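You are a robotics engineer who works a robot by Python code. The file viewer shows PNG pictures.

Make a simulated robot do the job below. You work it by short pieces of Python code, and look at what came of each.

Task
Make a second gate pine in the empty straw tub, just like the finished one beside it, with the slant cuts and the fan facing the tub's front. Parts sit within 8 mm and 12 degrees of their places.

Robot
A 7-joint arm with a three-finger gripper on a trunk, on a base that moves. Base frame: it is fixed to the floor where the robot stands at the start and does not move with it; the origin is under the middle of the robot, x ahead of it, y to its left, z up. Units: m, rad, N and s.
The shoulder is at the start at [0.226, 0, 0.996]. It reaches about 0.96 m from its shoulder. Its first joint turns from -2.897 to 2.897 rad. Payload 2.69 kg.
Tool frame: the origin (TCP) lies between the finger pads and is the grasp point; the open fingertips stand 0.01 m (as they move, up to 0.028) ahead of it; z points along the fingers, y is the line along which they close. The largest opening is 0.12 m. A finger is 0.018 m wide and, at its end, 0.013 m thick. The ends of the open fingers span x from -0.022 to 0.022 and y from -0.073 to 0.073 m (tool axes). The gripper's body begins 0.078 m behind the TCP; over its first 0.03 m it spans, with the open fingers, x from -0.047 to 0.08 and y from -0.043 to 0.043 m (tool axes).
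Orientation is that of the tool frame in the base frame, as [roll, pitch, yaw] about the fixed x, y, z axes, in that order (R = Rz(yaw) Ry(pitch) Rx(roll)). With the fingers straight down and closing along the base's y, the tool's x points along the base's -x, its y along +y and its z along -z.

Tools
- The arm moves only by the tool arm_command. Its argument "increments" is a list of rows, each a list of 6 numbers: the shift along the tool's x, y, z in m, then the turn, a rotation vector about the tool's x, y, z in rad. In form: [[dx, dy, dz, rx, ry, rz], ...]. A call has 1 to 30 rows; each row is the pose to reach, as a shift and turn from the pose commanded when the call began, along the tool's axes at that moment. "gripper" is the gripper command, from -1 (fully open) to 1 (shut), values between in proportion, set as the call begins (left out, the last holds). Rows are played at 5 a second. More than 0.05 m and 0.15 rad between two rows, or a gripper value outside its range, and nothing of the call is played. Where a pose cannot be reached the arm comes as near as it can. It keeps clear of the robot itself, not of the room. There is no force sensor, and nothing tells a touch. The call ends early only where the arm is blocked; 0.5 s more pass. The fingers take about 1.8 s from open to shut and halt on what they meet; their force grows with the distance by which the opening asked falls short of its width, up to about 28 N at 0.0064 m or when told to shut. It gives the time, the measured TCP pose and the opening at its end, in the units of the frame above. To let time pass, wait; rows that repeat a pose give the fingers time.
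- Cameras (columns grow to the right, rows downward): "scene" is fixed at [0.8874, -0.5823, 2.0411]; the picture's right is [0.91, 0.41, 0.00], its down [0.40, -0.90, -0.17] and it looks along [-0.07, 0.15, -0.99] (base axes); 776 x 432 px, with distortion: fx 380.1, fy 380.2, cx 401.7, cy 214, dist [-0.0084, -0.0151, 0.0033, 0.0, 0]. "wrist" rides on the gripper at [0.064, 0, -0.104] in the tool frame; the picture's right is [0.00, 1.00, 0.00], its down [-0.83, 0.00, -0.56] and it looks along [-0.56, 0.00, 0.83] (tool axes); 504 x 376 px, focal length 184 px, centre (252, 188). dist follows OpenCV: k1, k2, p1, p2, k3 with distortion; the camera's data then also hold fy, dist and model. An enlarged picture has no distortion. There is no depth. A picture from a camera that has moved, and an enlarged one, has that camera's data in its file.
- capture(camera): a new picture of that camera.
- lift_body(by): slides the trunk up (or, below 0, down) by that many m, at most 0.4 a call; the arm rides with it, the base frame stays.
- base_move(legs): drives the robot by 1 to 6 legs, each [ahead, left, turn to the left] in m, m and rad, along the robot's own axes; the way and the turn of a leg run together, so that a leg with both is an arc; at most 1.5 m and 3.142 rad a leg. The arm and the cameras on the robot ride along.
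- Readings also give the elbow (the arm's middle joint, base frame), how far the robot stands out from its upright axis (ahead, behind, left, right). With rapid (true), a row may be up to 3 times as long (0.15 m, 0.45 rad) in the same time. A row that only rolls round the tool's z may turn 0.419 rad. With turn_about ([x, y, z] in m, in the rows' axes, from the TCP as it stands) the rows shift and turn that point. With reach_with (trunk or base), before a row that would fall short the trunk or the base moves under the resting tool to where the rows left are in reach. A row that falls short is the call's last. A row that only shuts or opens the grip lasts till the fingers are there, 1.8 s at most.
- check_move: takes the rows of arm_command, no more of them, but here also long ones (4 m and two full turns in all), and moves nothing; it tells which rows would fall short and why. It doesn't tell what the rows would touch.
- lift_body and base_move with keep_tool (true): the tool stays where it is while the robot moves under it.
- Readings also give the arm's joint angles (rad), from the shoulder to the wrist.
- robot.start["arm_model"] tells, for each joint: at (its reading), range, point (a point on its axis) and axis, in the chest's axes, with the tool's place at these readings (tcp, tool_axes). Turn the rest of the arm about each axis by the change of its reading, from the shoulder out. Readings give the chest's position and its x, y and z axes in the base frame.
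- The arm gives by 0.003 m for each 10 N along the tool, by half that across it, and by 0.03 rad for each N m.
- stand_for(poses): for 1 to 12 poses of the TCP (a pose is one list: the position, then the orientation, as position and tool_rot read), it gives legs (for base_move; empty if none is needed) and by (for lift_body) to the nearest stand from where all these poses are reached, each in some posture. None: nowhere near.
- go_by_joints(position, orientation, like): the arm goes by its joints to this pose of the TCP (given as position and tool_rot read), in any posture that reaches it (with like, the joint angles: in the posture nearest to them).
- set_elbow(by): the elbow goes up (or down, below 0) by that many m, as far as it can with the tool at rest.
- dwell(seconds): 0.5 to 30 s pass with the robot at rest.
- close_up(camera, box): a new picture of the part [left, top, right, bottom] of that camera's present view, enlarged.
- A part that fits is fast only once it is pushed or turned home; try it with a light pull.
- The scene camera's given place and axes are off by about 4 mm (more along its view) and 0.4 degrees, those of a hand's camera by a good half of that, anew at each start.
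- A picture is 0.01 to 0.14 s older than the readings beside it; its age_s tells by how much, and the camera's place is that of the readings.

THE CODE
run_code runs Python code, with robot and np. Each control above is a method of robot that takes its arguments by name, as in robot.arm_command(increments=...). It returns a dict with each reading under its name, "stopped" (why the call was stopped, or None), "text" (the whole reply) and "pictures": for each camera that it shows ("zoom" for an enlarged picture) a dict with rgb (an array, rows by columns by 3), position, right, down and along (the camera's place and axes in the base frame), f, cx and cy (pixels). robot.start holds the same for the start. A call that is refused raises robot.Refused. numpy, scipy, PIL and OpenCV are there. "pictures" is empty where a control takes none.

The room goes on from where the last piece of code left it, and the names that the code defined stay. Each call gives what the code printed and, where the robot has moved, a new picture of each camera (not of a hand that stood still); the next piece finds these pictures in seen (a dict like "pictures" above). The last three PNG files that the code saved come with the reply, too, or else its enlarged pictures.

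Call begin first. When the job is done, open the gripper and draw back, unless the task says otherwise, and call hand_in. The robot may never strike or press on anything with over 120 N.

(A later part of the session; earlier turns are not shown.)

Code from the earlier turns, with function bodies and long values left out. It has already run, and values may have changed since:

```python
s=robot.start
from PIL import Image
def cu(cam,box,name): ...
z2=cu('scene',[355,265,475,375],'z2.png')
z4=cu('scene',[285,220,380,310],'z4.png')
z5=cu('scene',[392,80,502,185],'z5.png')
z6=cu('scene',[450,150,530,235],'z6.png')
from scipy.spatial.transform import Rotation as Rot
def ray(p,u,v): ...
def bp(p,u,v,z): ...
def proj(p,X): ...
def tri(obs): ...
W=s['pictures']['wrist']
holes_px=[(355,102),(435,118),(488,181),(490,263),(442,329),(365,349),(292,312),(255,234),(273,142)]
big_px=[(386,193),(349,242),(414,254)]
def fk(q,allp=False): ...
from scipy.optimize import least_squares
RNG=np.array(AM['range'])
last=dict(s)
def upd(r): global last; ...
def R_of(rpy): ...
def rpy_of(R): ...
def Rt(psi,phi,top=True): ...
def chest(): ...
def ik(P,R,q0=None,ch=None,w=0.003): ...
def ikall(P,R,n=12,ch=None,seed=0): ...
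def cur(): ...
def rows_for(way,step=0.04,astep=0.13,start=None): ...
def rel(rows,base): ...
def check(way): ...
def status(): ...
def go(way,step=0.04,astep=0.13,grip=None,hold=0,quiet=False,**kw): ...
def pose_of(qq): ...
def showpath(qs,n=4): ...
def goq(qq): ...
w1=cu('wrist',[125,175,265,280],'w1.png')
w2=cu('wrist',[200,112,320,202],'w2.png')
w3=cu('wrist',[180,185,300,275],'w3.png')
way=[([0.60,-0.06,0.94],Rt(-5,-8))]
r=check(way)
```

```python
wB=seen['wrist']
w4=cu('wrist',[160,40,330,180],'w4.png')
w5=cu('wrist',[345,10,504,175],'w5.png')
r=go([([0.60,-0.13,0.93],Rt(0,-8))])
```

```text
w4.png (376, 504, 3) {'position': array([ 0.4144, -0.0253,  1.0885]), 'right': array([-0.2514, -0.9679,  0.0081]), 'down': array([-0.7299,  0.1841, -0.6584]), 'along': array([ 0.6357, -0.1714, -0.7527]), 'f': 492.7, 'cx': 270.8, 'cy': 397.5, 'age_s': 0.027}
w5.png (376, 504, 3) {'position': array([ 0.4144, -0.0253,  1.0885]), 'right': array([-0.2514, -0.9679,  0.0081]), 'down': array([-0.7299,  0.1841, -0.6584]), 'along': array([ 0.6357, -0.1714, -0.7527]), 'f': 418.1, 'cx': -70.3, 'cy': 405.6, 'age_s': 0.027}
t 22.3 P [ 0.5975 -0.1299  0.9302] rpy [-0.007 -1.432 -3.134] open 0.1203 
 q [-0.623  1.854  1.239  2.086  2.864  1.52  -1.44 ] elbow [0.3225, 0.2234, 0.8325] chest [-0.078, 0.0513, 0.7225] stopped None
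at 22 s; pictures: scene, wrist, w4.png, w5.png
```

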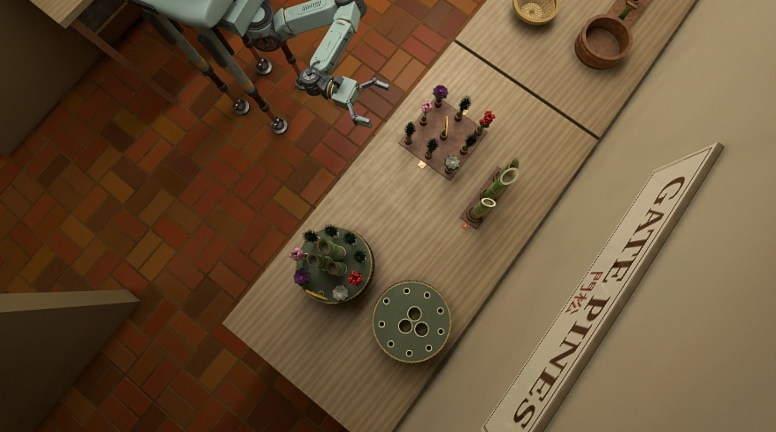

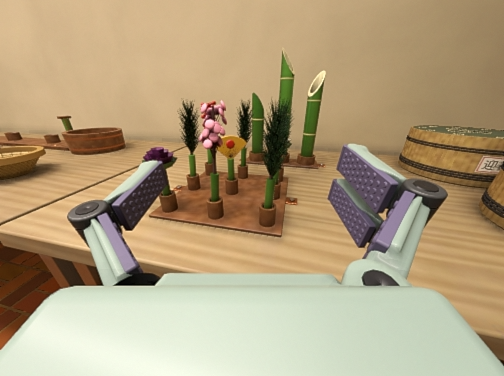

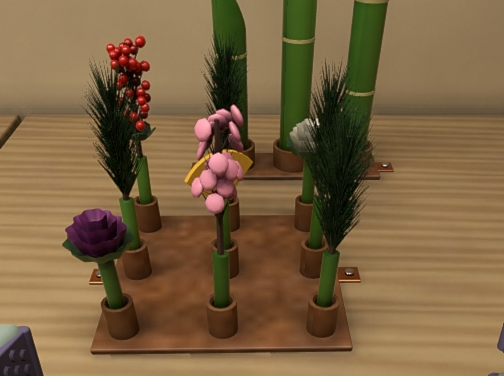

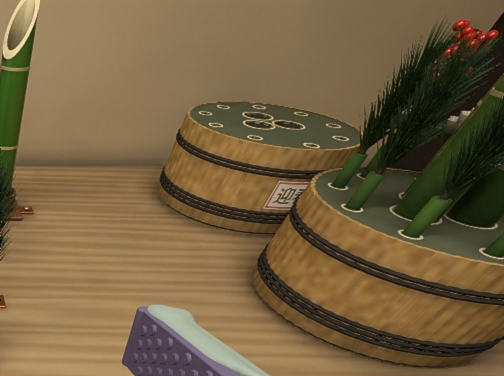

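```python
wC=seen['wrist']
def cu2(cam,box,name,sc=2):
    r=robot.close_up(camera=cam,box=[int(round(b)) for b in box])
    p=r['pictures']['zoom']
    im=Image.fromarray(p['rgb']);im=im.resize((im.width*sc,im.height*sc),Image.BICUBIC);im.save(name)
    q=dict(p);q['rgb']=np.array(im);q['f']=p['f']*sc;q['cx']=(p['cx']+0.5)*sc-0.5;q['cy']=(p['cy']+0.5)*sc-0.5
    return q
w6=cu2('wrist',[135,90,315,240],'w6.png')
w7=cu2('wrist',[225,40,345,175],'w7.png')
```

```text
at 22 s; pictures: w6.png, w7.png
```

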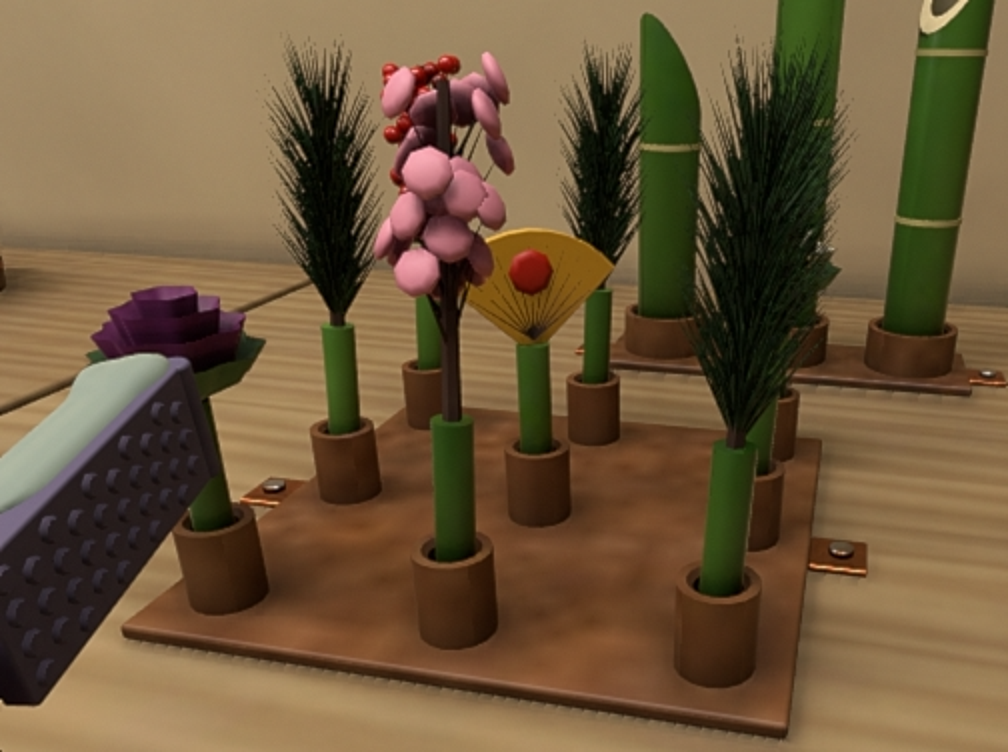

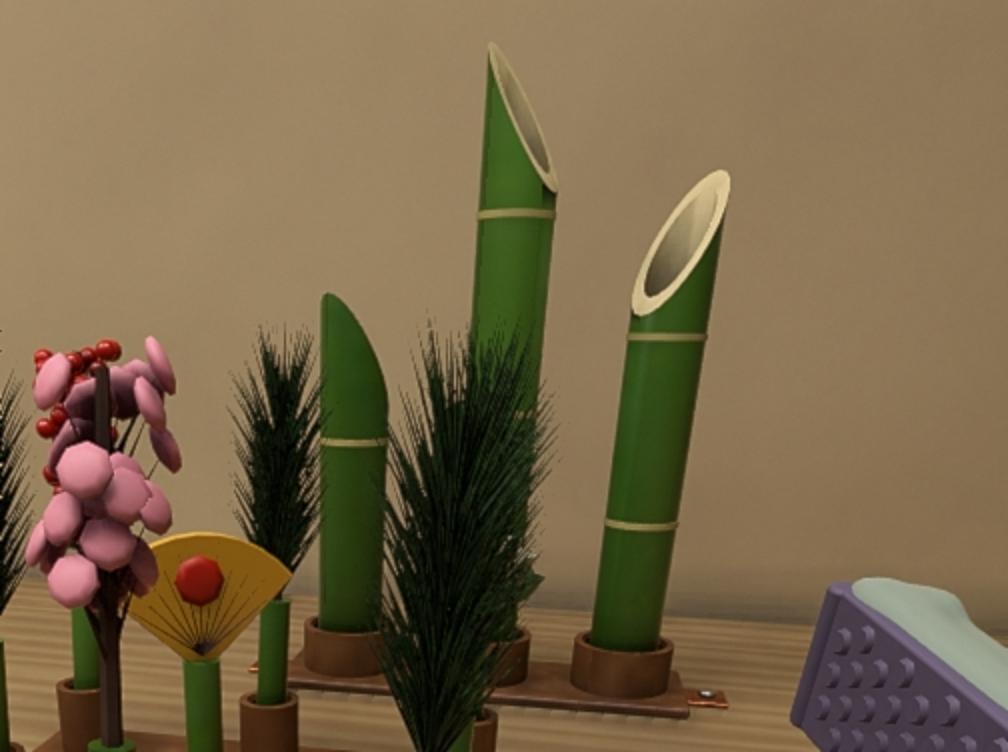

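```python
T={
'plum sock':[(w6,453,550),(w4,221,303),(z5,290,169)],
'plum stemtop':[(w6,452,420),(w4,220,253),(z5,296,148)],
'plum top':[(w6,443,80),(w4,217,117)],
'pineFR sock':[(w6,719,582),(w4,324,302),(z5,228,247)],
'pineFR stemtop':[(w6,735,446),(w4,330,253)],
'fan sock':[(w6,537,448),(w3,236,288),(z5,373,228)],
'fan stemtop':[(w6,533,343),(w3,231,254)],
'fan L':[(w6,463,290),(w3,184,268),(z5,387,152)],
'fan R':[(w6,613,270),(w3,273,209),(z5,385,230)],
'pineL sock':[(w6,343,428),(w3,108,288),(z5,435,146)],
'pineB sock':[(w6,594,378),(w3,239,168),(z5,459,287)],
'pineB stemtop':[(w6,598,290),(w3,239,131)],
'board FL':[(w6,123,630),(w4,92,351)],
'board FR':[(w6,787,728),(w4,352,348),(z5,187,264)],
'tall tip':[(w7,491,43),(w2,243,31),(z6,527,97)],
'tall low':[(w7,555,192),(w2,288,126)],
'mid tip':[(w7,724,171),(w2,394,96)],
'mid low':[(w7,638,315),(w2,345,187)],
'short tip':[(w7,327,293),(w2,134,179)],
'mid sock':[(w7,623,643),(w2,334,319),(z6,308,330)],
'short sock':[(w7,347,627),(w2,164,322)],
}
for k,v in T.items(): print(k,*tri(v))
```

```text
plum sock [ 0.7382 -0.0709  0.835 ] [0.0008, 0.0016, 0.0012]
plum stemtop [ 0.7409 -0.0731  0.8789] [0.0014, 0.001, 0.0006]
plum top [ 0.7504 -0.0783  0.9703] [0.0002, 0.0002]
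pineFR sock [ 0.7193 -0.1531  0.835 ] [0.0008, 0.0012, 0.0008]
pineFR stemtop [ 0.7291 -0.1569  0.8746] [0.0007, 0.0007]
fan sock [ 0.8203 -0.0898  0.8355] [0.0003, 0.0012, 0.0015]
fan stemtop [ 0.8268 -0.0892  0.8763] [0.0, 0.0]
fan L [ 0.8111 -0.0619  0.903 ] [0.0059, 0.0025, 0.0046]
fan R [ 0.8338 -0.1187  0.9043] [0.002, 0.0021, 0.0023]
pineL sock [ 0.8395 -0.0071  0.8374] [0.0013, 0.0019, 0.0017]
pineB sock [ 0.9043 -0.1087  0.8375] [0.0014, 0.003, 0.0022]
pineB stemtop [ 0.9144 -0.1113  0.876 ] [0.001, 0.001]
board FL [0.7415 0.0416 0.8032] [0.0002, 0.0002]
board FR [ 0.6901 -0.1707  0.8055] [0.001, 0.001, 0.0003]
tall tip [ 1.0455 -0.2054  1.0964] [0.0029, 0.0032, 0.002]
tall low [ 1.0309 -0.2361  1.0354] [0.0001, 0.0001]
mid tip [ 1.0347 -0.313   1.0442] [0.0001, 0.0001]
mid low [ 1.0173 -0.278   0.9854] [0.0007, 0.0007]
short tip [ 1.0517 -0.132   0.9948] [0.0006, 0.0006]
mid sock [ 1.0205 -0.2935  0.8289] [0.0018, 0.0034, 0.0042]
short sock [ 1.0603 -0.146   0.8262] [0.001, 0.001]
at 22 s; pictures: none, as the robot has not moved
```

```python
def camrel(p,rd=None):
    rd=rd or last
    P,R=np.array(rd['position']),R_of(rd['tool_rot'])
    return R.T@(p['position']-P),R.T@np.stack([p['right'],p['down'],p['along']],1)
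print(camrel(wC));print(camrel(W,s))
r=upd(robot.lift_body(by=0.31));status()
r=go([([0.52,-0.05,1.30],Rt(-25,20))])
NV=np.array([np.cos(np.radians(-13.6)),np.sin(np.radians(-13.6))]);TV=np.array([-NV[1],NV[0]])
def ab(a,b): return a*NV+b*TV
def toab(p): return np.array([np.dot(p[:2],NV),np.dot(p[:2],TV)])
def drive(xy,hd,**kw):
    x,y,h=last['robot x, y, heading']
    d=np.array(xy)-[x,y];dh=np.radians(hd)-h
    loc=np.array([[np.cos(h),np.sin(h)],[-np.sin(h),np.cos(h)]])@d
    legs=[]
    if np.linalg.norm(loc)>0.005: legs.append([float(loc[0]),float(loc[1]),0.0])
    if abs(dh)>0.02: legs.append([0.0,0.0,float(dh)])
    if legs:
        r=upd(robot.base_move(legs=legs,**kw));print('base',r['robot x, y, heading'],toab(np.array(r['robot x, y, heading'])),r['stopped']);status()
```

```text
(array([ 0.0628, -0.0001, -0.1038]), array([[ 0.0039, -0.8316, -0.5554],
       [ 1.    ,  0.0034,  0.0018],
       [ 0.0003, -0.5554,  0.8316]]))
(array([ 0.0641, -0.0006, -0.1038]), array([[ 0.0062, -0.8305, -0.5568],
       [ 1.    ,  0.0058,  0.0027],
       [ 0.001 , -0.5568,  0.8306]]))
t 26.9 P [ 0.5984 -0.1289  1.2405] rpy [-0.008 -1.433 -3.132] open 0.1203 
 q [-0.625  1.859  1.237  2.082  2.859  1.517 -1.442] elbow [0.3216, 0.2255, 1.1463] chest [-0.0772, 0.0514, 1.0321] stopped None
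t 28.7 P [ 0.5188 -0.0511  1.3012] rpy [ 3.14  -1.222 -0.439] open 0.1203 
 q [-0.935  1.831  0.689  1.969  1.775  1.328 -0.747] elbow [0.2451, 0.314, 1.1482] chest [-0.0771, 0.0513, 1.0318] stopped None
at 29 s; pictures: scene, wrist
```

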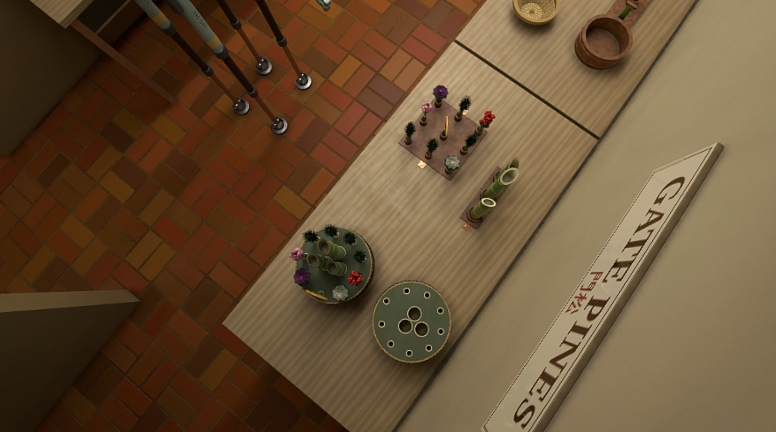

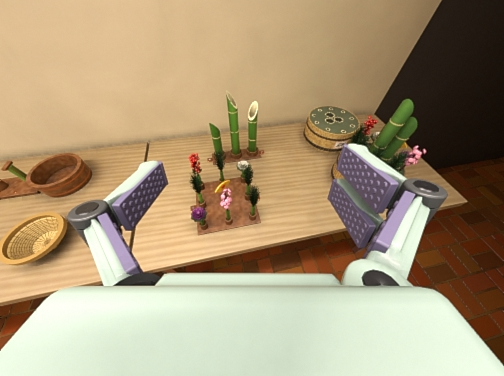

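```python
wD=seen['wrist']
drive(ab(0.26,-0.13),-13.6)
```

```text
base [0.2165, -0.1836, -0.23] [ 0.2536 -0.1275] None
t 32.7 P [ 0.8925 -0.4547  1.3006] rpy [ 3.141 -1.225 -0.675] open 0.1203 
 q [-0.935  1.831  0.691  1.969  1.777  1.328 -0.75 ] elbow [0.7145, -0.0365, 1.1527] chest [0.3382, -0.214, 1.032] stopped None
at 33 s; pictures: scene, wrist
```

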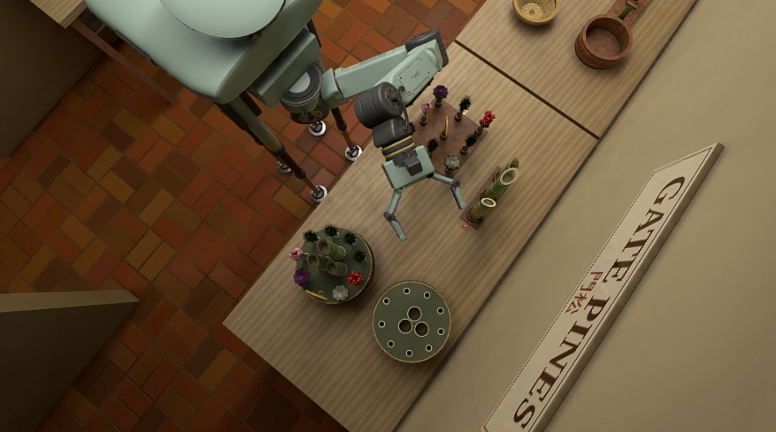

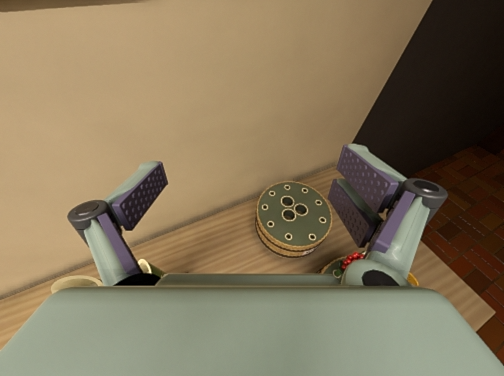

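```python
OBS={'model':(np.array([0.680,-0.628]),0.125,1.05),'modelbam':(np.array([0.680,-0.61]),0.06,1.165),
     'tub':(np.array([0.961,-0.678]),0.12,0.92),
     'rb_tall':(np.array([1.040,-0.22]),0.025,1.10),'rb_mid':(np.array([1.022,-0.295]),0.025,1.05),'rb_short':(np.array([1.06,-0.146]),0.025,1.0),
     'rack':(np.array([0.82,-0.09]),0.14,0.985)}
def dist_obs(p,skip=()):
    best=(p[2]-0.8 if p[:2]@NV>0.60 else 9,'table')
    best=min(best,(1.245-p[:2]@NV,'wall'))
    for k,(c_,r_,h_) in OBS.items():
        if k in skip: continue
        dr=max(0,np.linalg.norm(p[:2]-c_)-r_);dz=max(0,p[2]-h_)
        best=min(best,(float(np.hypot(dr,dz)),k))
    return best
def clear(q,skip=()):
    cp,cR=chest();p,r_,pts,_=fk(q,True);pts=pts@cR.T+cp;P=cR@p+cp;R=cR@r_
    out=[]
    for nm,a,b,rad in [('upper',pts[1],pts[3],0.065),('fore',pts[3],pts[5],0.06),('hand',pts[5],P-0.12*R[:,2],0.055),('cam',P+R@[0.06,0,-0.11],P+R@[0.06,0,-0.13],0.035)]:
        d=min(dist_obs(a+(b-a)*t_,skip) for t_ in np.linspace(0,1,7))
        out.append((round(d[0]-rad,3),nm,d[1]))
    return min(out)
def sim(way,skip=(),verbose=True,q=None,start=None):
    q=np.array(last['joint angles']) if q is None else q;worst=(9,);emax=0
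    for p,r_ in rows_for(way,0.05,0.15,start):
        q,e,pts=ik(p,r_,q,w=0.002);emax=max(emax,e);worst=min(worst,clear(q,skip))
    if verbose: print('sim: err',round(emax,4),'clear',worst,'q',q.round(2),'elbow',pts[3].round(2))
    return q,emax,worst
TC=np.array([0.961,-0.678,0.918])
def viewpose(X,psi,phi,dist,up=0.0,roll=0):
    R=Rt(psi,phi)@Rot.from_rotvec([0,0,np.radians(roll)]).as_matrix()
    al=R@np.array([-0.556,0,0.831]);dn=R@np.array([-0.831,0,-0.556])
    cam=np.array(X)-dist*al+up*dn
    return cam-R@np.array([0.064,0,-0.104]),R
views=[viewpose(TC,-50,25,0.30),viewpose(TC,-70,25,0.24,0.02),viewpose(TC,-95,25,0.26),viewpose(TC,-95,5,0.30),viewpose(TC,-65,0,0.30),viewpose(TC,-60,55,0.27),viewpose(TC,-90,60,0.25),viewpose(TC,-30,55,0.30)]
q=None;st=None
for v in views:
    print(v[0]);q,_,_=sim([v],q=q,start=st);st=v
r=check(views)
```

```text
[ 0.9043 -0.6104  1.0726]
sim: err 0.0 clear (-0.004, 'upper', 'rack') q [-0.7   1.58  1.18  2.11  2.19  1.1  -0.88] elbow [ 0.77 -0.11  1.05]
[ 0.9356 -0.6082  1.0109]
sim: err 0.0 clear (-0.065, 'upper', 'rack') q [-0.77  1.41  1.24  1.94  1.79  0.81 -0.19] elbow [ 0.76 -0.08  0.98]
[ 0.9669 -0.6107  1.0384]
sim: err 0.0 clear (-0.065, 'upper', 'rack') q [-0.57  1.35  1.01  1.46  1.22  1.15  0.64] elbow [ 0.78 -0.15  0.97]
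[ 0.9728 -0.5427  1.0331]
sim: err 0.0 clear (-0.065, 'upper', 'rack') q [-0.68  1.06  0.89  1.55  1.09  1.1   0.86] elbow [ 0.74 -0.12  0.88]
[ 0.8996 -0.5463  1.0208]
sim: err 0.0 clear (np.float64(-0.091), 'upper', 'table') q [-0.88  0.72  1.05  2.24  2.12  0.81  0.03] elbow [ 0.66 -0.11  0.77]
[ 0.9618 -0.6793  1.066 ]
sim: err 0.0 clear (-0.065, 'upper', 'rack') q [-0.21  1.6   0.98  1.35  1.85  1.57 -0.25] elbow [ 0.79 -0.28  1.06]
[ 0.961  -0.6911  1.0454]
sim: err 0.0 clear (0.028, 'upper', 'rack') q [-0.1   1.61  0.94  1.04  1.66  1.65  0.4 ] elbow [ 0.79 -0.31  1.07]
[ 0.9618 -0.6784  1.096 ]
sim: err 0.0 clear (0.042, 'upper', 'rack') q [-0.12  1.72  1.04  1.33  2.04  1.71 -0.79] elbow [ 0.78 -0.31  1.1 ]
every row is in reach
at 33 s; pictures: scene, wrist
```

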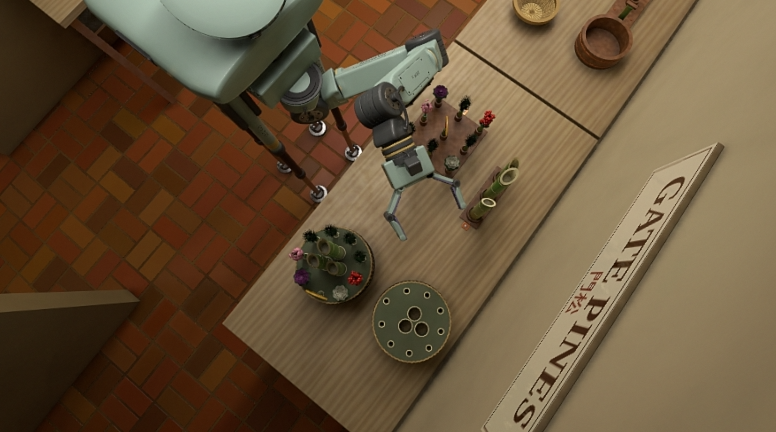

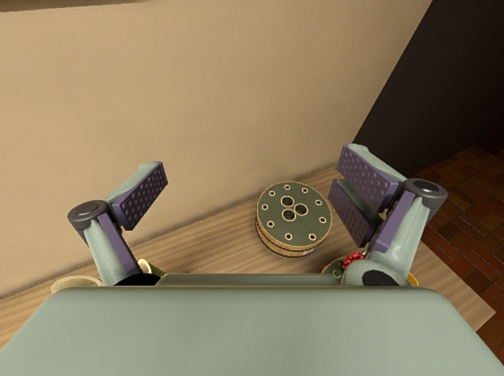

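```python
def ikh(P,R,q0=None,ch=None,q2=2.0):
    cp,cR=ch if ch is not None else chest()
    Pc=cR.T@(np.array(P)-cp);Rc=cR.T@R
    if q0 is None:q0=np.array(last['joint angles'])
    q0=np.clip(q0,RNG[:,0]+0.021,RNG[:,1]-0.021)
    def f(q):
        p,r=fk(q)
        return np.r_[p-Pc,0.3*Rot.from_matrix(r@Rc.T).as_rotvec(),0.0005*(q-q0),0.005*(q[1]-q2)]
    o=least_squares(f,q0,bounds=(RNG[:,0]+0.02,RNG[:,1]-0.02),max_nfev=80)
    e=np.linalg.norm(o.fun[:6]);pts=fk(o.x,True)[2]@cR.T+cp
    return o.x,e,pts
def sim(way,skip=(),verbose=True,q=None,start=None):
    q=np.array(last['joint angles']) if q is None else q;worst=(9,);emax=0
    for p,r_ in rows_for(way,0.05,0.15,start):
        q,e,pts=ikh(p,r_,q);emax=max(emax,e);worst=min(worst,clear(q,skip))
    if verbose: print('sim: err',round(emax,4),'clear',worst,'q',q.round(2),'elbow',pts[3].round(2))
    return q,emax,worst
ELB=1.15
def keep_elbow(target=1.20):
    if last['elbow'][2]<ELB:
        upd(robot.set_elbow(by=float(target-last['elbow'][2])))
    if last['trunk travel left (down, up)'][1]>0.02:
        upd(robot.lift_body(by=float(last['trunk travel left (down, up)'][1]-0.002),keep_tool=True))
def sgo(way,chunk=3,step=0.035,astep=0.12,grip=None,log=False):
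    rows=rows_for(way,step,astep)
    while rows:
        keep_elbow()
        part=rows[:chunk];rows=rows[chunk:]
        a=dict(increments=rel(part,cur()))
        if grip is not None:a['gripper']=grip
        r=upd(robot.arm_command(**a))
        if log: print(np.array(r['position']),r['elbow'],np.array(r['joint angles']),r['chest position'][2])
        if r['stopped'] or np.linalg.norm(np.array(r['position'])-part[-1][0])>0.012:
            print('!!',r['text']);raise RuntimeError('move fell short')
    return r
q=None;st=None
for v in views:
    q,_,_=sim([v],q=q,start=st);st=v
r=upd(robot.set_elbow(by=0.06));status()
sgo([views[0]],log=True);status()
```

```text
sim: err 0.0 clear (0.039, 'hand', 'model') q [-0.82  2.    1.4   2.11  2.12  0.74 -1.18] elbow [ 0.73 -0.09  1.19]
sim: err 0.0 clear (0.042, 'hand', 'model') q [-0.84  1.99  1.65  1.94  1.41  0.23 -0.23] elbow [ 0.73 -0.08  1.18]
sim: err 0.0 clear (0.057, 'fore', 'rb_mid') q [-0.68  1.99  1.77  1.46  0.05  0.74  1.28] elbow [ 0.75 -0.13  1.17]
sim: err 0.0 clear (-0.052, 'fore', 'rb_mid') q [-0.81  1.99  1.98  1.55 -0.66  0.87  1.97] elbow [ 0.73 -0.08  1.17]
sim: err 0.0006 clear (-0.006, 'fore', 'rb_mid') q [-1.05  1.93  1.79  2.24  0.88 -0.44  0.48] elbow [ 0.69 -0.01  1.15]
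sim: err 0.0 clear (0.058, 'fore', 'rack') q [-0.36  2.    1.49  1.35 -1.83 -1.14  2.89] elbow [ 0.76 -0.23  1.19]
sim: err 0.1053 clear (0.044, 'upper', 'rack') q [-0.33  1.73  1.22  1.51 -1.57 -1.36  2.98] elbow [ 0.79 -0.24  1.1 ]
sim: err 0.0737 clear (0.048, 'upper', 'rack') q [-0.23  2.    1.41  1.33 -1.49 -1.42  2.27] elbow [ 0.76 -0.27  1.19]
t 33.8 P [ 0.8928 -0.4549  1.3001] rpy [ 3.139 -1.224 -0.673] open 0.1203 
 q [-1.152  2.019  0.801  1.97   1.606  1.054 -0.787] elbow [0.6468, -0.0053, 1.2109] chest [0.3385, -0.2139, 1.0324] stopped None
[ 0.8945 -0.512   1.2147] [0.7045, -0.0301, 1.1621] [-0.981  1.878  0.937  2.1    1.836  1.079 -0.892] 1.0324
[ 0.9024 -0.5708  1.1257] [0.7353, -0.0644, 1.1282] [-0.853  1.799  1.143  2.126  2.012  0.997 -0.955] 1.0323
[ 0.9084 -0.6101  1.0737] [0.7446, -0.0871, 1.1352] [-0.789  1.841  1.325  2.103  2.122  0.86  -1.054] 1.0323
t 38.2 P [ 0.9084 -0.6101  1.0737] rpy [ 3.137 -1.136 -0.869] open 0.1203 
 q [-0.789  1.841  1.325  2.103  2.122  0.86  -1.054] elbow [0.7446, -0.0871, 1.1352] chest [0.3382, -0.2138, 1.0323] stopped None
at 38 s; pictures: scene, wrist
```

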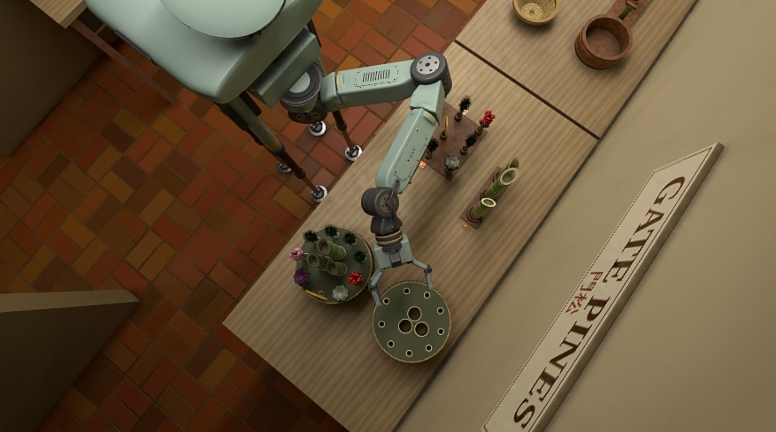

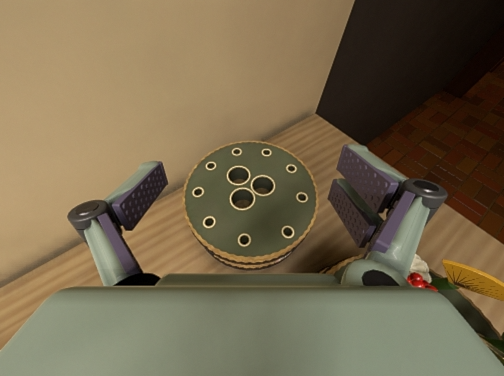

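```python
from scipy.ndimage import map_coordinates
from PIL import ImageDraw
ZT=0.918
HOLES=np.array([bp(z2,*uv,ZT) for uv in holes_px+big_px])
RR=np.array([0.0087]*9+[0.0205]*3)
def boxfor(p,X,margin=6):
    uv=proj(p,X);l,t=uv.min(0)-margin;r_,b=uv.max(0)+margin
    h,w=p['rgb'].shape[:2]
    return [int(max(0,l)),int(max(0,t)),int(min(w,r_+1)),int(min(h,b+1))]
def circ(C,r_,n=48):
    th=np.linspace(0,2*np.pi,n,endpoint=False)
    return np.array(C)+r_*np.c_[np.cos(th),np.sin(th),0*th]
def zoom(cam,box):
    return robot.close_up(camera=cam,box=[int(b) for b in box])['pictures']['zoom']
def ringfit(p,C,r_,search=0.008):
    g=p['rgb'].astype(float);g=g[...,0]*0.5+g[...,1]*0.5
    def samp(X):
        uv=proj(p,X.reshape(-1,3));return map_coordinates(g,[uv[:,1],uv[:,0]],order=1,cval=0).reshape(X.shape[:-1])
    th=np.linspace(0,2*np.pi,48,endpoint=False);U=np.c_[np.cos(th),np.sin(th),0*th]
    gs=np.arange(-search,search+1e-6,0.0005);G=np.array([[a,b,0] for a in gs for b in gs])
    sc=samp(C+G[:,None]+r_*U[None])-0.5*samp(C+G[:,None]+(r_+0.003)*U[None])-0.5*samp(C+G[:,None]+(r_-0.003)*U[None])
    sc=np.clip(sc,-20,70).mean(1);C=C+G[np.argmax(sc)]
    for it in range(2):
        rs=r_+np.linspace(-0.003,0.003,31)
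        I=samp(C+rs[None,:,None]*U[:,None,:])
        lo=np.maximum(I[:,:3].mean(1),I[:,-3:].mean(1));hi=I.max(1)
        wgt=np.clip(I-((lo+hi)/2)[:,None],0,None);ok=(hi-lo)>25
        if ok.sum()<20: return None
        rr=(wgt*rs).sum(1)/(wgt.sum(1)+1e-9)
        o=least_squares(lambda x:(x[2]+U[ok,0]*x[0]+U[ok,1]*x[1]-rr[ok])*1e3,[0,0,r_],loss='soft_l1',f_scale=0.2)
        C=C+[o.x[0],o.x[1],0]
    return C,o.x[2],int(ok.sum()),float(np.std(o.fun))
def draw(p,pts=(),curves=(),name='d.png',sc=2):
    im=Image.fromarray(p['rgb']);im=im.resize((im.width*sc,im.height*sc),Image.BICUBIC);d=ImageDraw.Draw(im)
    for X in pts:
        u,v=(proj(p,X)[0]+0.5)*sc-0.5;d.line([u-5,v,u+5,v],fill='cyan');d.line([u,v-5,u,v+5],fill='cyan')
    for cv_ in curves:
        uv=(proj(p,cv_)+0.5)*sc-0.5
        for u,v in uv: d.ellipse([u-0.8,v-0.8,u+0.8,v+0.8],fill='red')
    im.save(name)
CAL=[]
def calview(cam='wrist',name=None):
    p0=robot.capture(camera=cam)['pictures'][cam]
    p=zoom(cam,boxfor(p0,circ(TC,0.105)))
    obs={}
    for i in range(12):
        f=ringfit(p,HOLES[i],RR[i])
        if f and f[2]>=40 and f[3]<0.3: obs[i]=f
    CAL.append(dict(cam=cam,p=p,obs=obs,rd=dict(last)))
    print(cam,len(obs),'rings; mean off',np.mean([obs[i][0]-HOLES[i] for i in obs],0),'r',np.round([obs[i][1] for i in obs],4))
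    if name: draw(p,[f[0] for f in obs.values()],[circ(f[0],f[1]) for f in obs.values()],name)
calview(name='d.png')
obs={i:ringfit(z2,HOLES[i],RR[i]) for i in range(12)};CAL.append(dict(cam='scene',p=z2,obs=obs,rd=None))
for i in obs: print(obs[i],CAL[0]['obs'].get(i))
```

```text
wrist 12 rings; mean off [0.0035 0.0008 0.    ] r [0.008  0.008  0.008  0.008  0.008  0.008  0.008  0.008  0.008  0.0191 0.0191 0.0191]
(array([ 0.9137, -0.6065,  0.918 ]), np.float64(0.008201424966773297), 48, 0.04714277483506625) (array([ 0.918 , -0.6076,  0.918 ]), np.float64(0.008019886703240556), 48, 0.037505651839738106)
(array([ 0.9722, -0.5928,  0.918 ]), np.float64(0.008196982329308494), 48, 0.04456328162345402) (array([ 0.9751, -0.594 ,  0.918 ]), np.float64(0.008020187717620825), 48, 0.03704691850723827)
(array([ 1.0247, -0.6174,  0.918 ]), np.float64(0.008202290748320004), 48, 0.055990610311733496) (array([ 1.0267, -0.6177,  0.918 ]), np.float64(0.008026055520844535), 48, 0.0432317577159865)
(array([ 1.0484, -0.6693,  0.918 ]), np.float64(0.008201512442922033), 48, 0.038746877227274795) (array([ 1.0502, -0.6684,  0.918 ]), np.float64(0.008036231333865964), 48, 0.045620321291191826)
(array([ 1.0352, -0.7249,  0.918 ]), np.float64(0.008202650518809527), 48, 0.03252338054747941) (array([ 1.0375, -0.7227,  0.918 ]), np.float64(0.008020411304433785), 48, 0.0558515058341514)
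(array([ 0.9905, -0.7605,  0.918 ]), np.float64(0.00820255659847791), 48, 0.039132132228745814) (array([ 0.9939, -0.7576,  0.918 ]), np.float64(0.008022020191429868), 48, 0.0533311492617897)
(array([ 0.9326, -0.7587,  0.918 ]), np.float64(0.008200931741837695), 48, 0.03674320014167614) (array([ 0.9373, -0.756 ,  0.918 ]), np.float64(0.008007358598011898), 48, 0.037469504822370034)
(array([ 0.8866, -0.7202,  0.918 ]), np.float64(0.008207340437020021), 48, 0.040333498910639816) (array([ 0.8921, -0.7186,  0.918 ]), np.float64(0.008008469008679336), 48, 0.0354171966073561)
(array([ 0.8719, -0.6566,  0.918 ]), np.float64(0.008194815304492575), 48, 0.05042624735394953) (array([ 0.8774, -0.6567,  0.918 ]), np.float64(0.008003178133622006), 48, 0.02989501545607889)
(array([ 0.9603, -0.6556,  0.918 ]), np.float64(0.01957023185704399), 46, 0.07901806015215032) (array([ 0.9638, -0.6554,  0.918 ]), np.float64(0.0191327490987721), 45, 0.28069545549563435)
(array([ 0.9503, -0.6973,  0.918 ]), np.float64(0.019561836380529166), 46, 0.08861220810871877) (array([ 0.9543, -0.6961,  0.918 ]), np.float64(0.01911713620193438), 44, 0.09458809897332883)
(array([ 0.996 , -0.6862,  0.918 ]), np.float64(0.019567675783154038), 48, 0.07501632556605643) (array([ 0.9989, -0.685 ,  0.918 ]), np.float64(0.019136392203119107), 48, 0.08086999168768769)
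at 38 s; pictures: d.png
```

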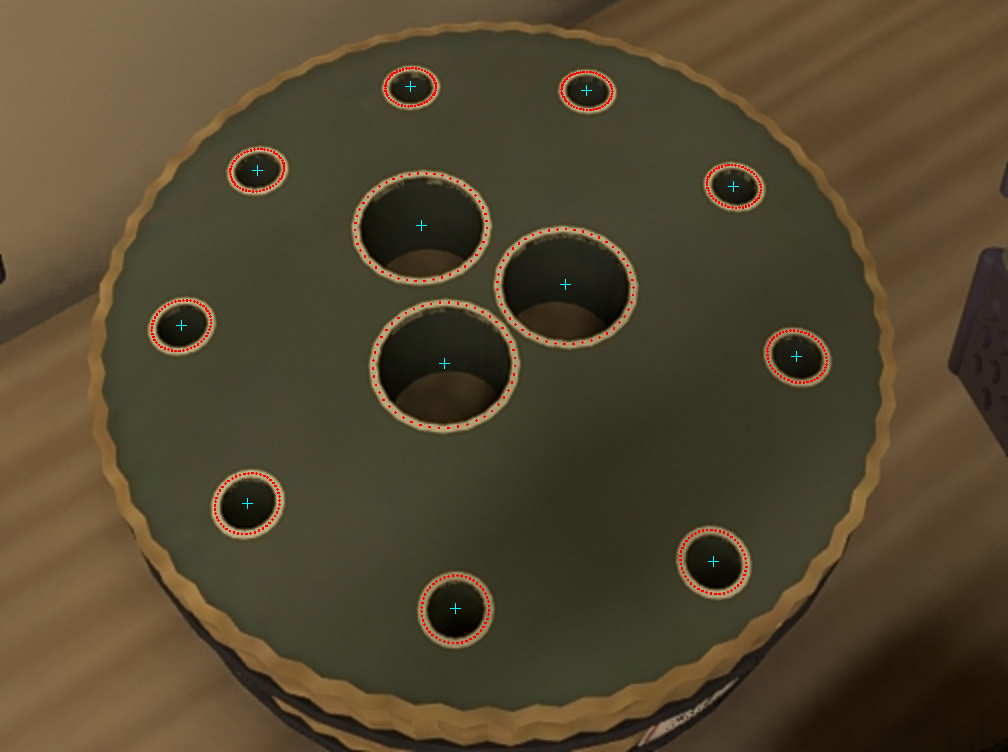

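```python
views=[viewpose(TC,-55,35,0.22,0.0),viewpose(TC,-55,60,0.25),viewpose(TC,-30,65,0.28),viewpose(TC,-90,65,0.24),viewpose(TC,-100,45,0.28),viewpose(TC,-60,80,0.26,0.03),viewpose(TC,-50,40,0.36)]
q=None;st=None
for v in views:
    print(v[0],end=' ');q,_,_=sim([v],q=q,start=st);st=v
```

```text
[ 0.9432 -0.6525  1.011 ] sim: err 0.0 clear (0.035, 'hand', 'model') q [-0.63  2.    1.59  1.86  1.84  0.64 -0.85] elbow [ 0.75 -0.14  1.18]
[ 0.9685 -0.6887  1.0454] sim: err 0.0 clear (0.058, 'hand', 'model') q [-0.26  2.    1.55  1.25  1.33  1.22 -0.32] elbow [ 0.76 -0.26  1.18]
[ 0.9859 -0.6924  1.0734] sim: err 0.0 clear (np.float64(0.081), 'cam', 'wall') q [-0.06  2.    1.54  0.99  1.49  1.49 -0.67] elbow [ 0.75 -0.33  1.18]
[ 0.961  -0.7006  1.0338] sim: err 0.0 clear (np.float64(0.085), 'cam', 'wall') q [-0.12  2.    1.69  0.94  0.94  1.35  0.52] elbow [ 0.76 -0.31  1.18]
[ 0.9655 -0.6522  1.0738] sim: err 0.0 clear (0.097, 'upper', 'rack') q [-0.41  2.    1.63  1.12  0.59  1.15  0.87] elbow [ 0.77 -0.22  1.18]
[ 0.9772 -0.7061  1.0544] sim: err 0.0004 clear (0.016, 'fore', 'modelbam') q [0.36 1.97 1.92 0.2  1.1  1.72 0.25] elbow [ 0.7  -0.45  1.16]
[ 0.9212 -0.6305  1.1478] sim: err 0.0 clear (0.087, 'hand', 'modelbam') q [-0.61  2.    1.22  1.72  1.6   1.11 -0.68] elbow [ 0.75 -0.15  1.19]
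at 38 s; pictures: none, as the robot has not moved
```

```python
for k in [0,1,2,3,4,6]:
    sgo([views[k]]);print(np.array(last['position']),last['elbow'],np.array(last['joint angles']));calview()
```

```text
[ 0.9411 -0.6529  1.0107] [0.7664, -0.1404, 1.1447] [-0.63   1.876  1.499  1.862  1.878  0.761 -0.796]
wrist 10 rings; mean off [0.0047 0.0003 0.    ] r [0.0079 0.0079 0.0079 0.0079 0.0079 0.0079 0.0079 0.0079 0.0079 0.0189]
[ 0.9695 -0.6896  1.0448] [0.7717, -0.2668, 1.1628] [-0.264  1.925  1.449  1.26   1.436  1.288 -0.335]
wrist 11 rings; mean off [ 0.0059 -0.0012  0.    ] r [0.0079 0.008  0.008  0.008  0.008  0.0079 0.0079 0.0079 0.0079 0.0189 0.019 ]
[ 0.9843 -0.6925  1.0743] [0.7545, -0.3306, 1.1804] [-0.065  1.99   1.508  1.     1.515  1.503 -0.679]
wrist 11 rings; mean off [ 0.0062 -0.0012  0.    ] r [0.008 0.008 0.008 0.008 0.008 0.008 0.008 0.008 0.008 0.019 0.019]
[ 0.9593 -0.7019  1.0322] [0.7679, -0.3077, 1.1605] [-0.134  1.93   1.56   0.951  1.082  1.395  0.48 ]
wrist 10 rings; mean off [ 0.0049 -0.0044  0.    ] r [0.0079 0.0079 0.0079 0.0079 0.0079 0.0079 0.0079 0.0079 0.0079 0.0189]
[ 0.9646 -0.6534  1.074 ] [0.7618, -0.2141, 1.1874] [-0.415  2.026  1.672  1.131  0.529  1.133  0.901]
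wrist 10 rings; mean off [ 0.0053 -0.0024  0.    ] r [0.008  0.008  0.008  0.008  0.008  0.008  0.008  0.008  0.0079 0.019 ]
[ 0.9242 -0.6293  1.1475] [0.7159, -0.1467, 1.2383] [-0.677  2.166  1.337  1.724  1.429  0.925 -0.654]
wrist 12 rings; mean off [ 0.0043 -0.0001  0.    ] r [0.008  0.008  0.008  0.008  0.0081 0.008  0.008  0.008  0.008  0.0192 0.0192 0.0192]
at 54 s; pictures: scene, wrist, 076_zoom.png, 081_zoom.png, 086_zoom.png
```

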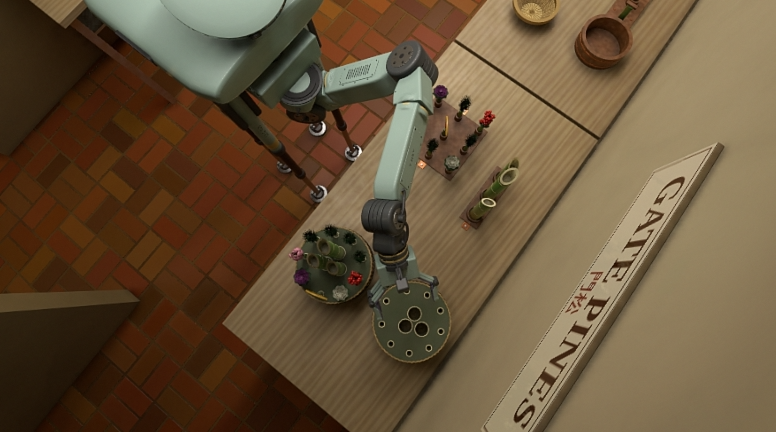

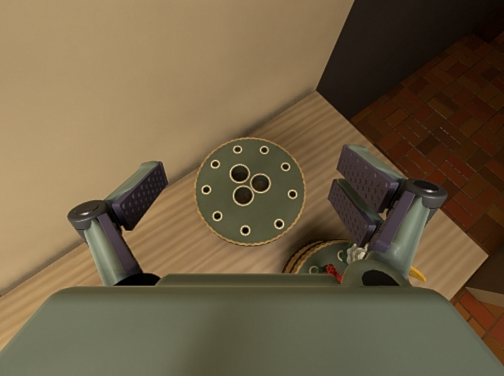

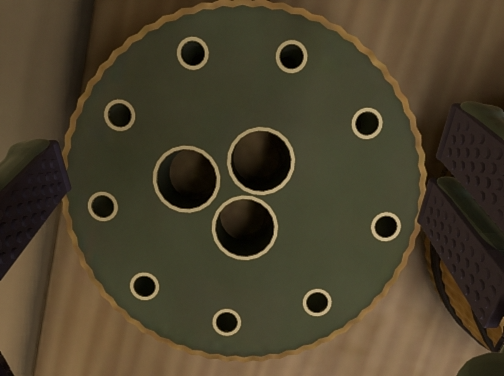

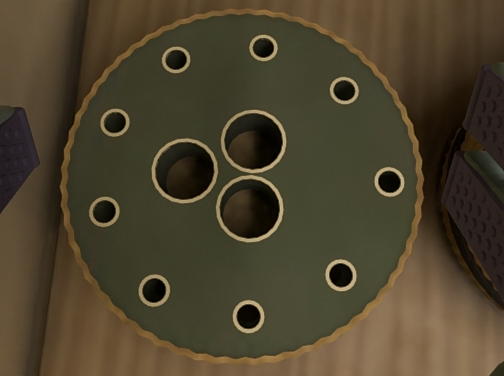

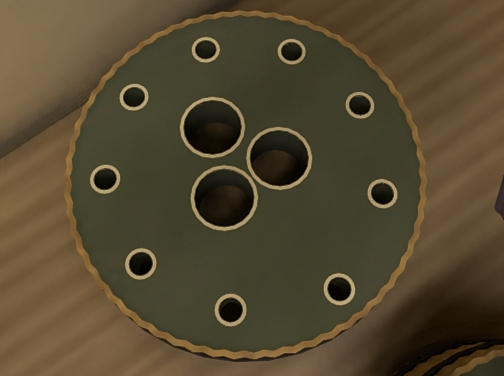

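```python
def camR(p): 
    M=np.stack([p['right'],p['down'],p['along']],1);u,_,vt=np.linalg.svd(M);return u@vt
def corr(p,x):
    R=camR(p);q=dict(p);q['position']=np.array(p['position'])+R@x[:3];R2=R@Rot.from_rotvec(x[3:6]).as_matrix()
    q['right'],q['down'],q['along']=R2.T;return q
for cv_ in CAL:
    cv_['uv']={i:proj(cv_['p'],f[0])[0] for i,f in cv_['obs'].items()}
    if cv_['rd']: a_,b_=camrel(cv_['p'],cv_['rd']);print(a_,b_[:,2],b_[:,0])
def bundle():
    nw=sum(c_['cam']=='wrist' for c_ in CAL)
    def unpack(x): return np.c_[x[:24].reshape(12,2),np.full(12,x[24])],x[25:31],x[31:37],x[37:].reshape(-1,6)
    def f(x):
        Hh,he,se,nz=unpack(x);res=[he[:3]/0.002,he[3:]/0.004,se[:3]/0.005,se[3:]/0.007,(nz[:,:3]/0.0006).ravel(),(nz[:,3:]/0.0015).ravel()];k=0
        for c_ in CAL:
            if c_['cam']=='wrist': p=corr(corr(c_['p'],nz[k]),he);k+=1
            else: p=corr(c_['p'],se)
            ii=list(c_['uv']);res.append(((proj(p,Hh[ii])-np.array([c_['uv'][i] for i in ii]))/0.2).ravel())
        return np.concatenate(res)
    x0=np.r_[HOLES[:,:2].ravel(),ZT,np.zeros(12+6*nw)]
    o=least_squares(f,x0,x_scale=0.001);cov=np.linalg.inv(o.jac.T@o.jac)
    print('rms',np.sqrt(np.mean(o.fun**2)),'sd z,he',np.sqrt(np.diag(cov))[24:31]);return unpack(o.x)
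Hh,HE,SE,nz=bundle();print(Hh,HE,SE,nz,sep='\n')
```

```text
[ 0.065   0.0003 -0.1047] [-0.5567  0.0049  0.8307] [ 0.0046  1.     -0.0029]
[ 0.0655 -0.0021 -0.1027] [-0.5578  0.0036  0.83  ] [ 0.0048  1.     -0.001 ]
[ 0.0618 -0.002  -0.1053] [-0.5549  0.0019  0.8319] [0.0038 0.9999 0.0003]
[ 0.063   0.0004 -0.1036] [-0.5553  0.0032  0.8316] [ 0.0057  1.     -0.    ]
[ 0.0637 -0.001  -0.1039] [-0.5571  0.0033  0.8304] [0.0063 1.     0.0001]
[ 0.0633 -0.0008 -0.1046] [-0.5566  0.0035  0.8308] [ 0.0058  1.     -0.0004]
[ 0.0632  0.0006 -0.1051] [-0.5561  0.0039  0.8312] [ 0.0058  1.     -0.0007]
rms 0.24238292041561435 sd z,he [0.001  0.0007 0.0006 0.0011 0.0012 0.0013 0.0025]
[[ 0.9164 -0.6083  0.9111]
 [ 0.9751 -0.5943  0.9111]
 [ 1.0279 -0.6187  0.9111]
 [ 1.052  -0.6708  0.9111]
 [ 1.039  -0.7266  0.9111]
 [ 0.9943 -0.7626  0.9111]
 [ 0.9361 -0.7611  0.9111]
 [ 0.8897 -0.7226  0.9111]
 [ 0.8747 -0.6588  0.9111]
 [ 0.9634 -0.6574  0.9111]
 [ 0.9536 -0.6993  0.9111]
 [ 0.9995 -0.688   0.9111]]
[ 0.0011  0.0013 -0.0025 -0.0007  0.0043 -0.001 ]
[ 0.0008  0.0015  0.0021 -0.0014 -0.0001 -0.0045]
[[-0.0004  0.0003  0.0007 -0.0004 -0.0001  0.0001]
 [ 0.0005  0.0003 -0.0003 -0.0002  0.0007  0.    ]
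 [ 0.0003 -0.0005  0.0001  0.0006  0.0008 -0.0004]
 [-0.0001  0.      0.     -0.0003 -0.0003 -0.0008]
 [-0.      0.0001 -0.0002  0.0001 -0.0002  0.0007]
 [ 0.0001 -0.     -0.0004  0.0001  0.0003  0.0005]
 [-0.0003 -0.0001 -0.0002  0.0001 -0.0006 -0.0002]]
at 54 s; pictures: none, as the robot has not moved
```

```python
HOLES=Hh.copy();ZT=HOLES[0,2];RR=np.array([0.00826]*9+[0.0197]*3);TC=np.array([0.9645,-0.680,ZT])
def W_(p): return corr(p,HE)
def S_(p): return corr(p,SE)
# model layout from the scene zoom
Z4=S_(z4)
ring={2:(315,96),3:(407,72),4:(492,106),5:(541,188),8:(333,357),1:(258,175),11:(420,160),10:(424,238)}
A_=np.array([bp(Z4,*uv,ZT)[:2] for uv in ring.values()]);B_=HOLES[list(ring),:2]
def rigid(B_,A_):
    a0,b0=A_.mean(0),B_.mean(0);Hm=(B_-b0).T@(A_-a0);th=np.arctan2(Hm[0,1]-Hm[1,0],Hm[0,0]+Hm[1,1]);R2=np.array([[np.cos(th),-np.sin(th)],[np.sin(th),np.cos(th)]]);return R2,a0-R2@b0,np.degrees(th)
R2,t2,th=rigid(B_,A_);print(th,np.abs(B_@R2.T+t2-A_).max())
MH=np.c_[HOLES[:,:2]@R2.T+t2,np.full(12,ZT)]
print('front',np.degrees(np.arctan2(*(HOLES[8,:2]-HOLES[11,:2])[::-1])))
def height_on(p,uv,xy):
    o,d=ray(p,*uv);t_=(np.array(xy[:2])-o[:2])@d[:2]/(d[:2]@d[:2]);X=o+t_*d;return X[2],np.linalg.norm(X[:2]-xy[:2])
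for i,uv in {2:(269,75),3:(370,47),4:(469,86),5:(516,176)}.items(): print('model pine',i,height_on(Z4,uv,MH[i]))
draw(Z4,MH,[circ(MH[i],RR[i]) for i in range(12)],'m.png',sc=1)
def grip(w,n=1):
    g=float(np.clip(1-2*w/0.12,-1,1))
    return upd(robot.arm_command(increments=[[0,0,0,0,0,0]]*n,gripper=g))
r=grip(0.012);r=upd(robot.dwell(seconds=0.5));print(r['opening'])
g1=cu2('wrist',[172,100,332,290],'g1.png')
g2=cu('scene',[360,220,450,330],'g2.png')
```

```text
105.5099888903888 0.0017604380138629416
front 166.85569511279041
model pine 2 (np.float64(1.030361632343996), np.float64(0.0004046304131425757))
model pine 3 (np.float64(1.030299597947628), np.float64(0.0006355960584826656))
model pine 4 (np.float64(1.0214996804330296), np.float64(0.0005807554138573511))
model pine 5 (np.float64(1.0323924284075472), np.float64(5.848797661985348e-05))
0.0124
g2.png (436, 776, 3) {'position': array([ 0.8874, -0.5823,  2.0411]), 'right': array([0.9118, 0.4107, 0.    ]), 'down': array([ 0.4048, -0.8987, -0.169 ]), 'along': array([-0.0694,  0.1541, -0.9856]), 'f': 1509.7, 'cx': 374.7, 'cy': -23.7, 'age_s': 0.028}
at 57 s; pictures: scene, wrist, m.png, g1.png, g2.png
```

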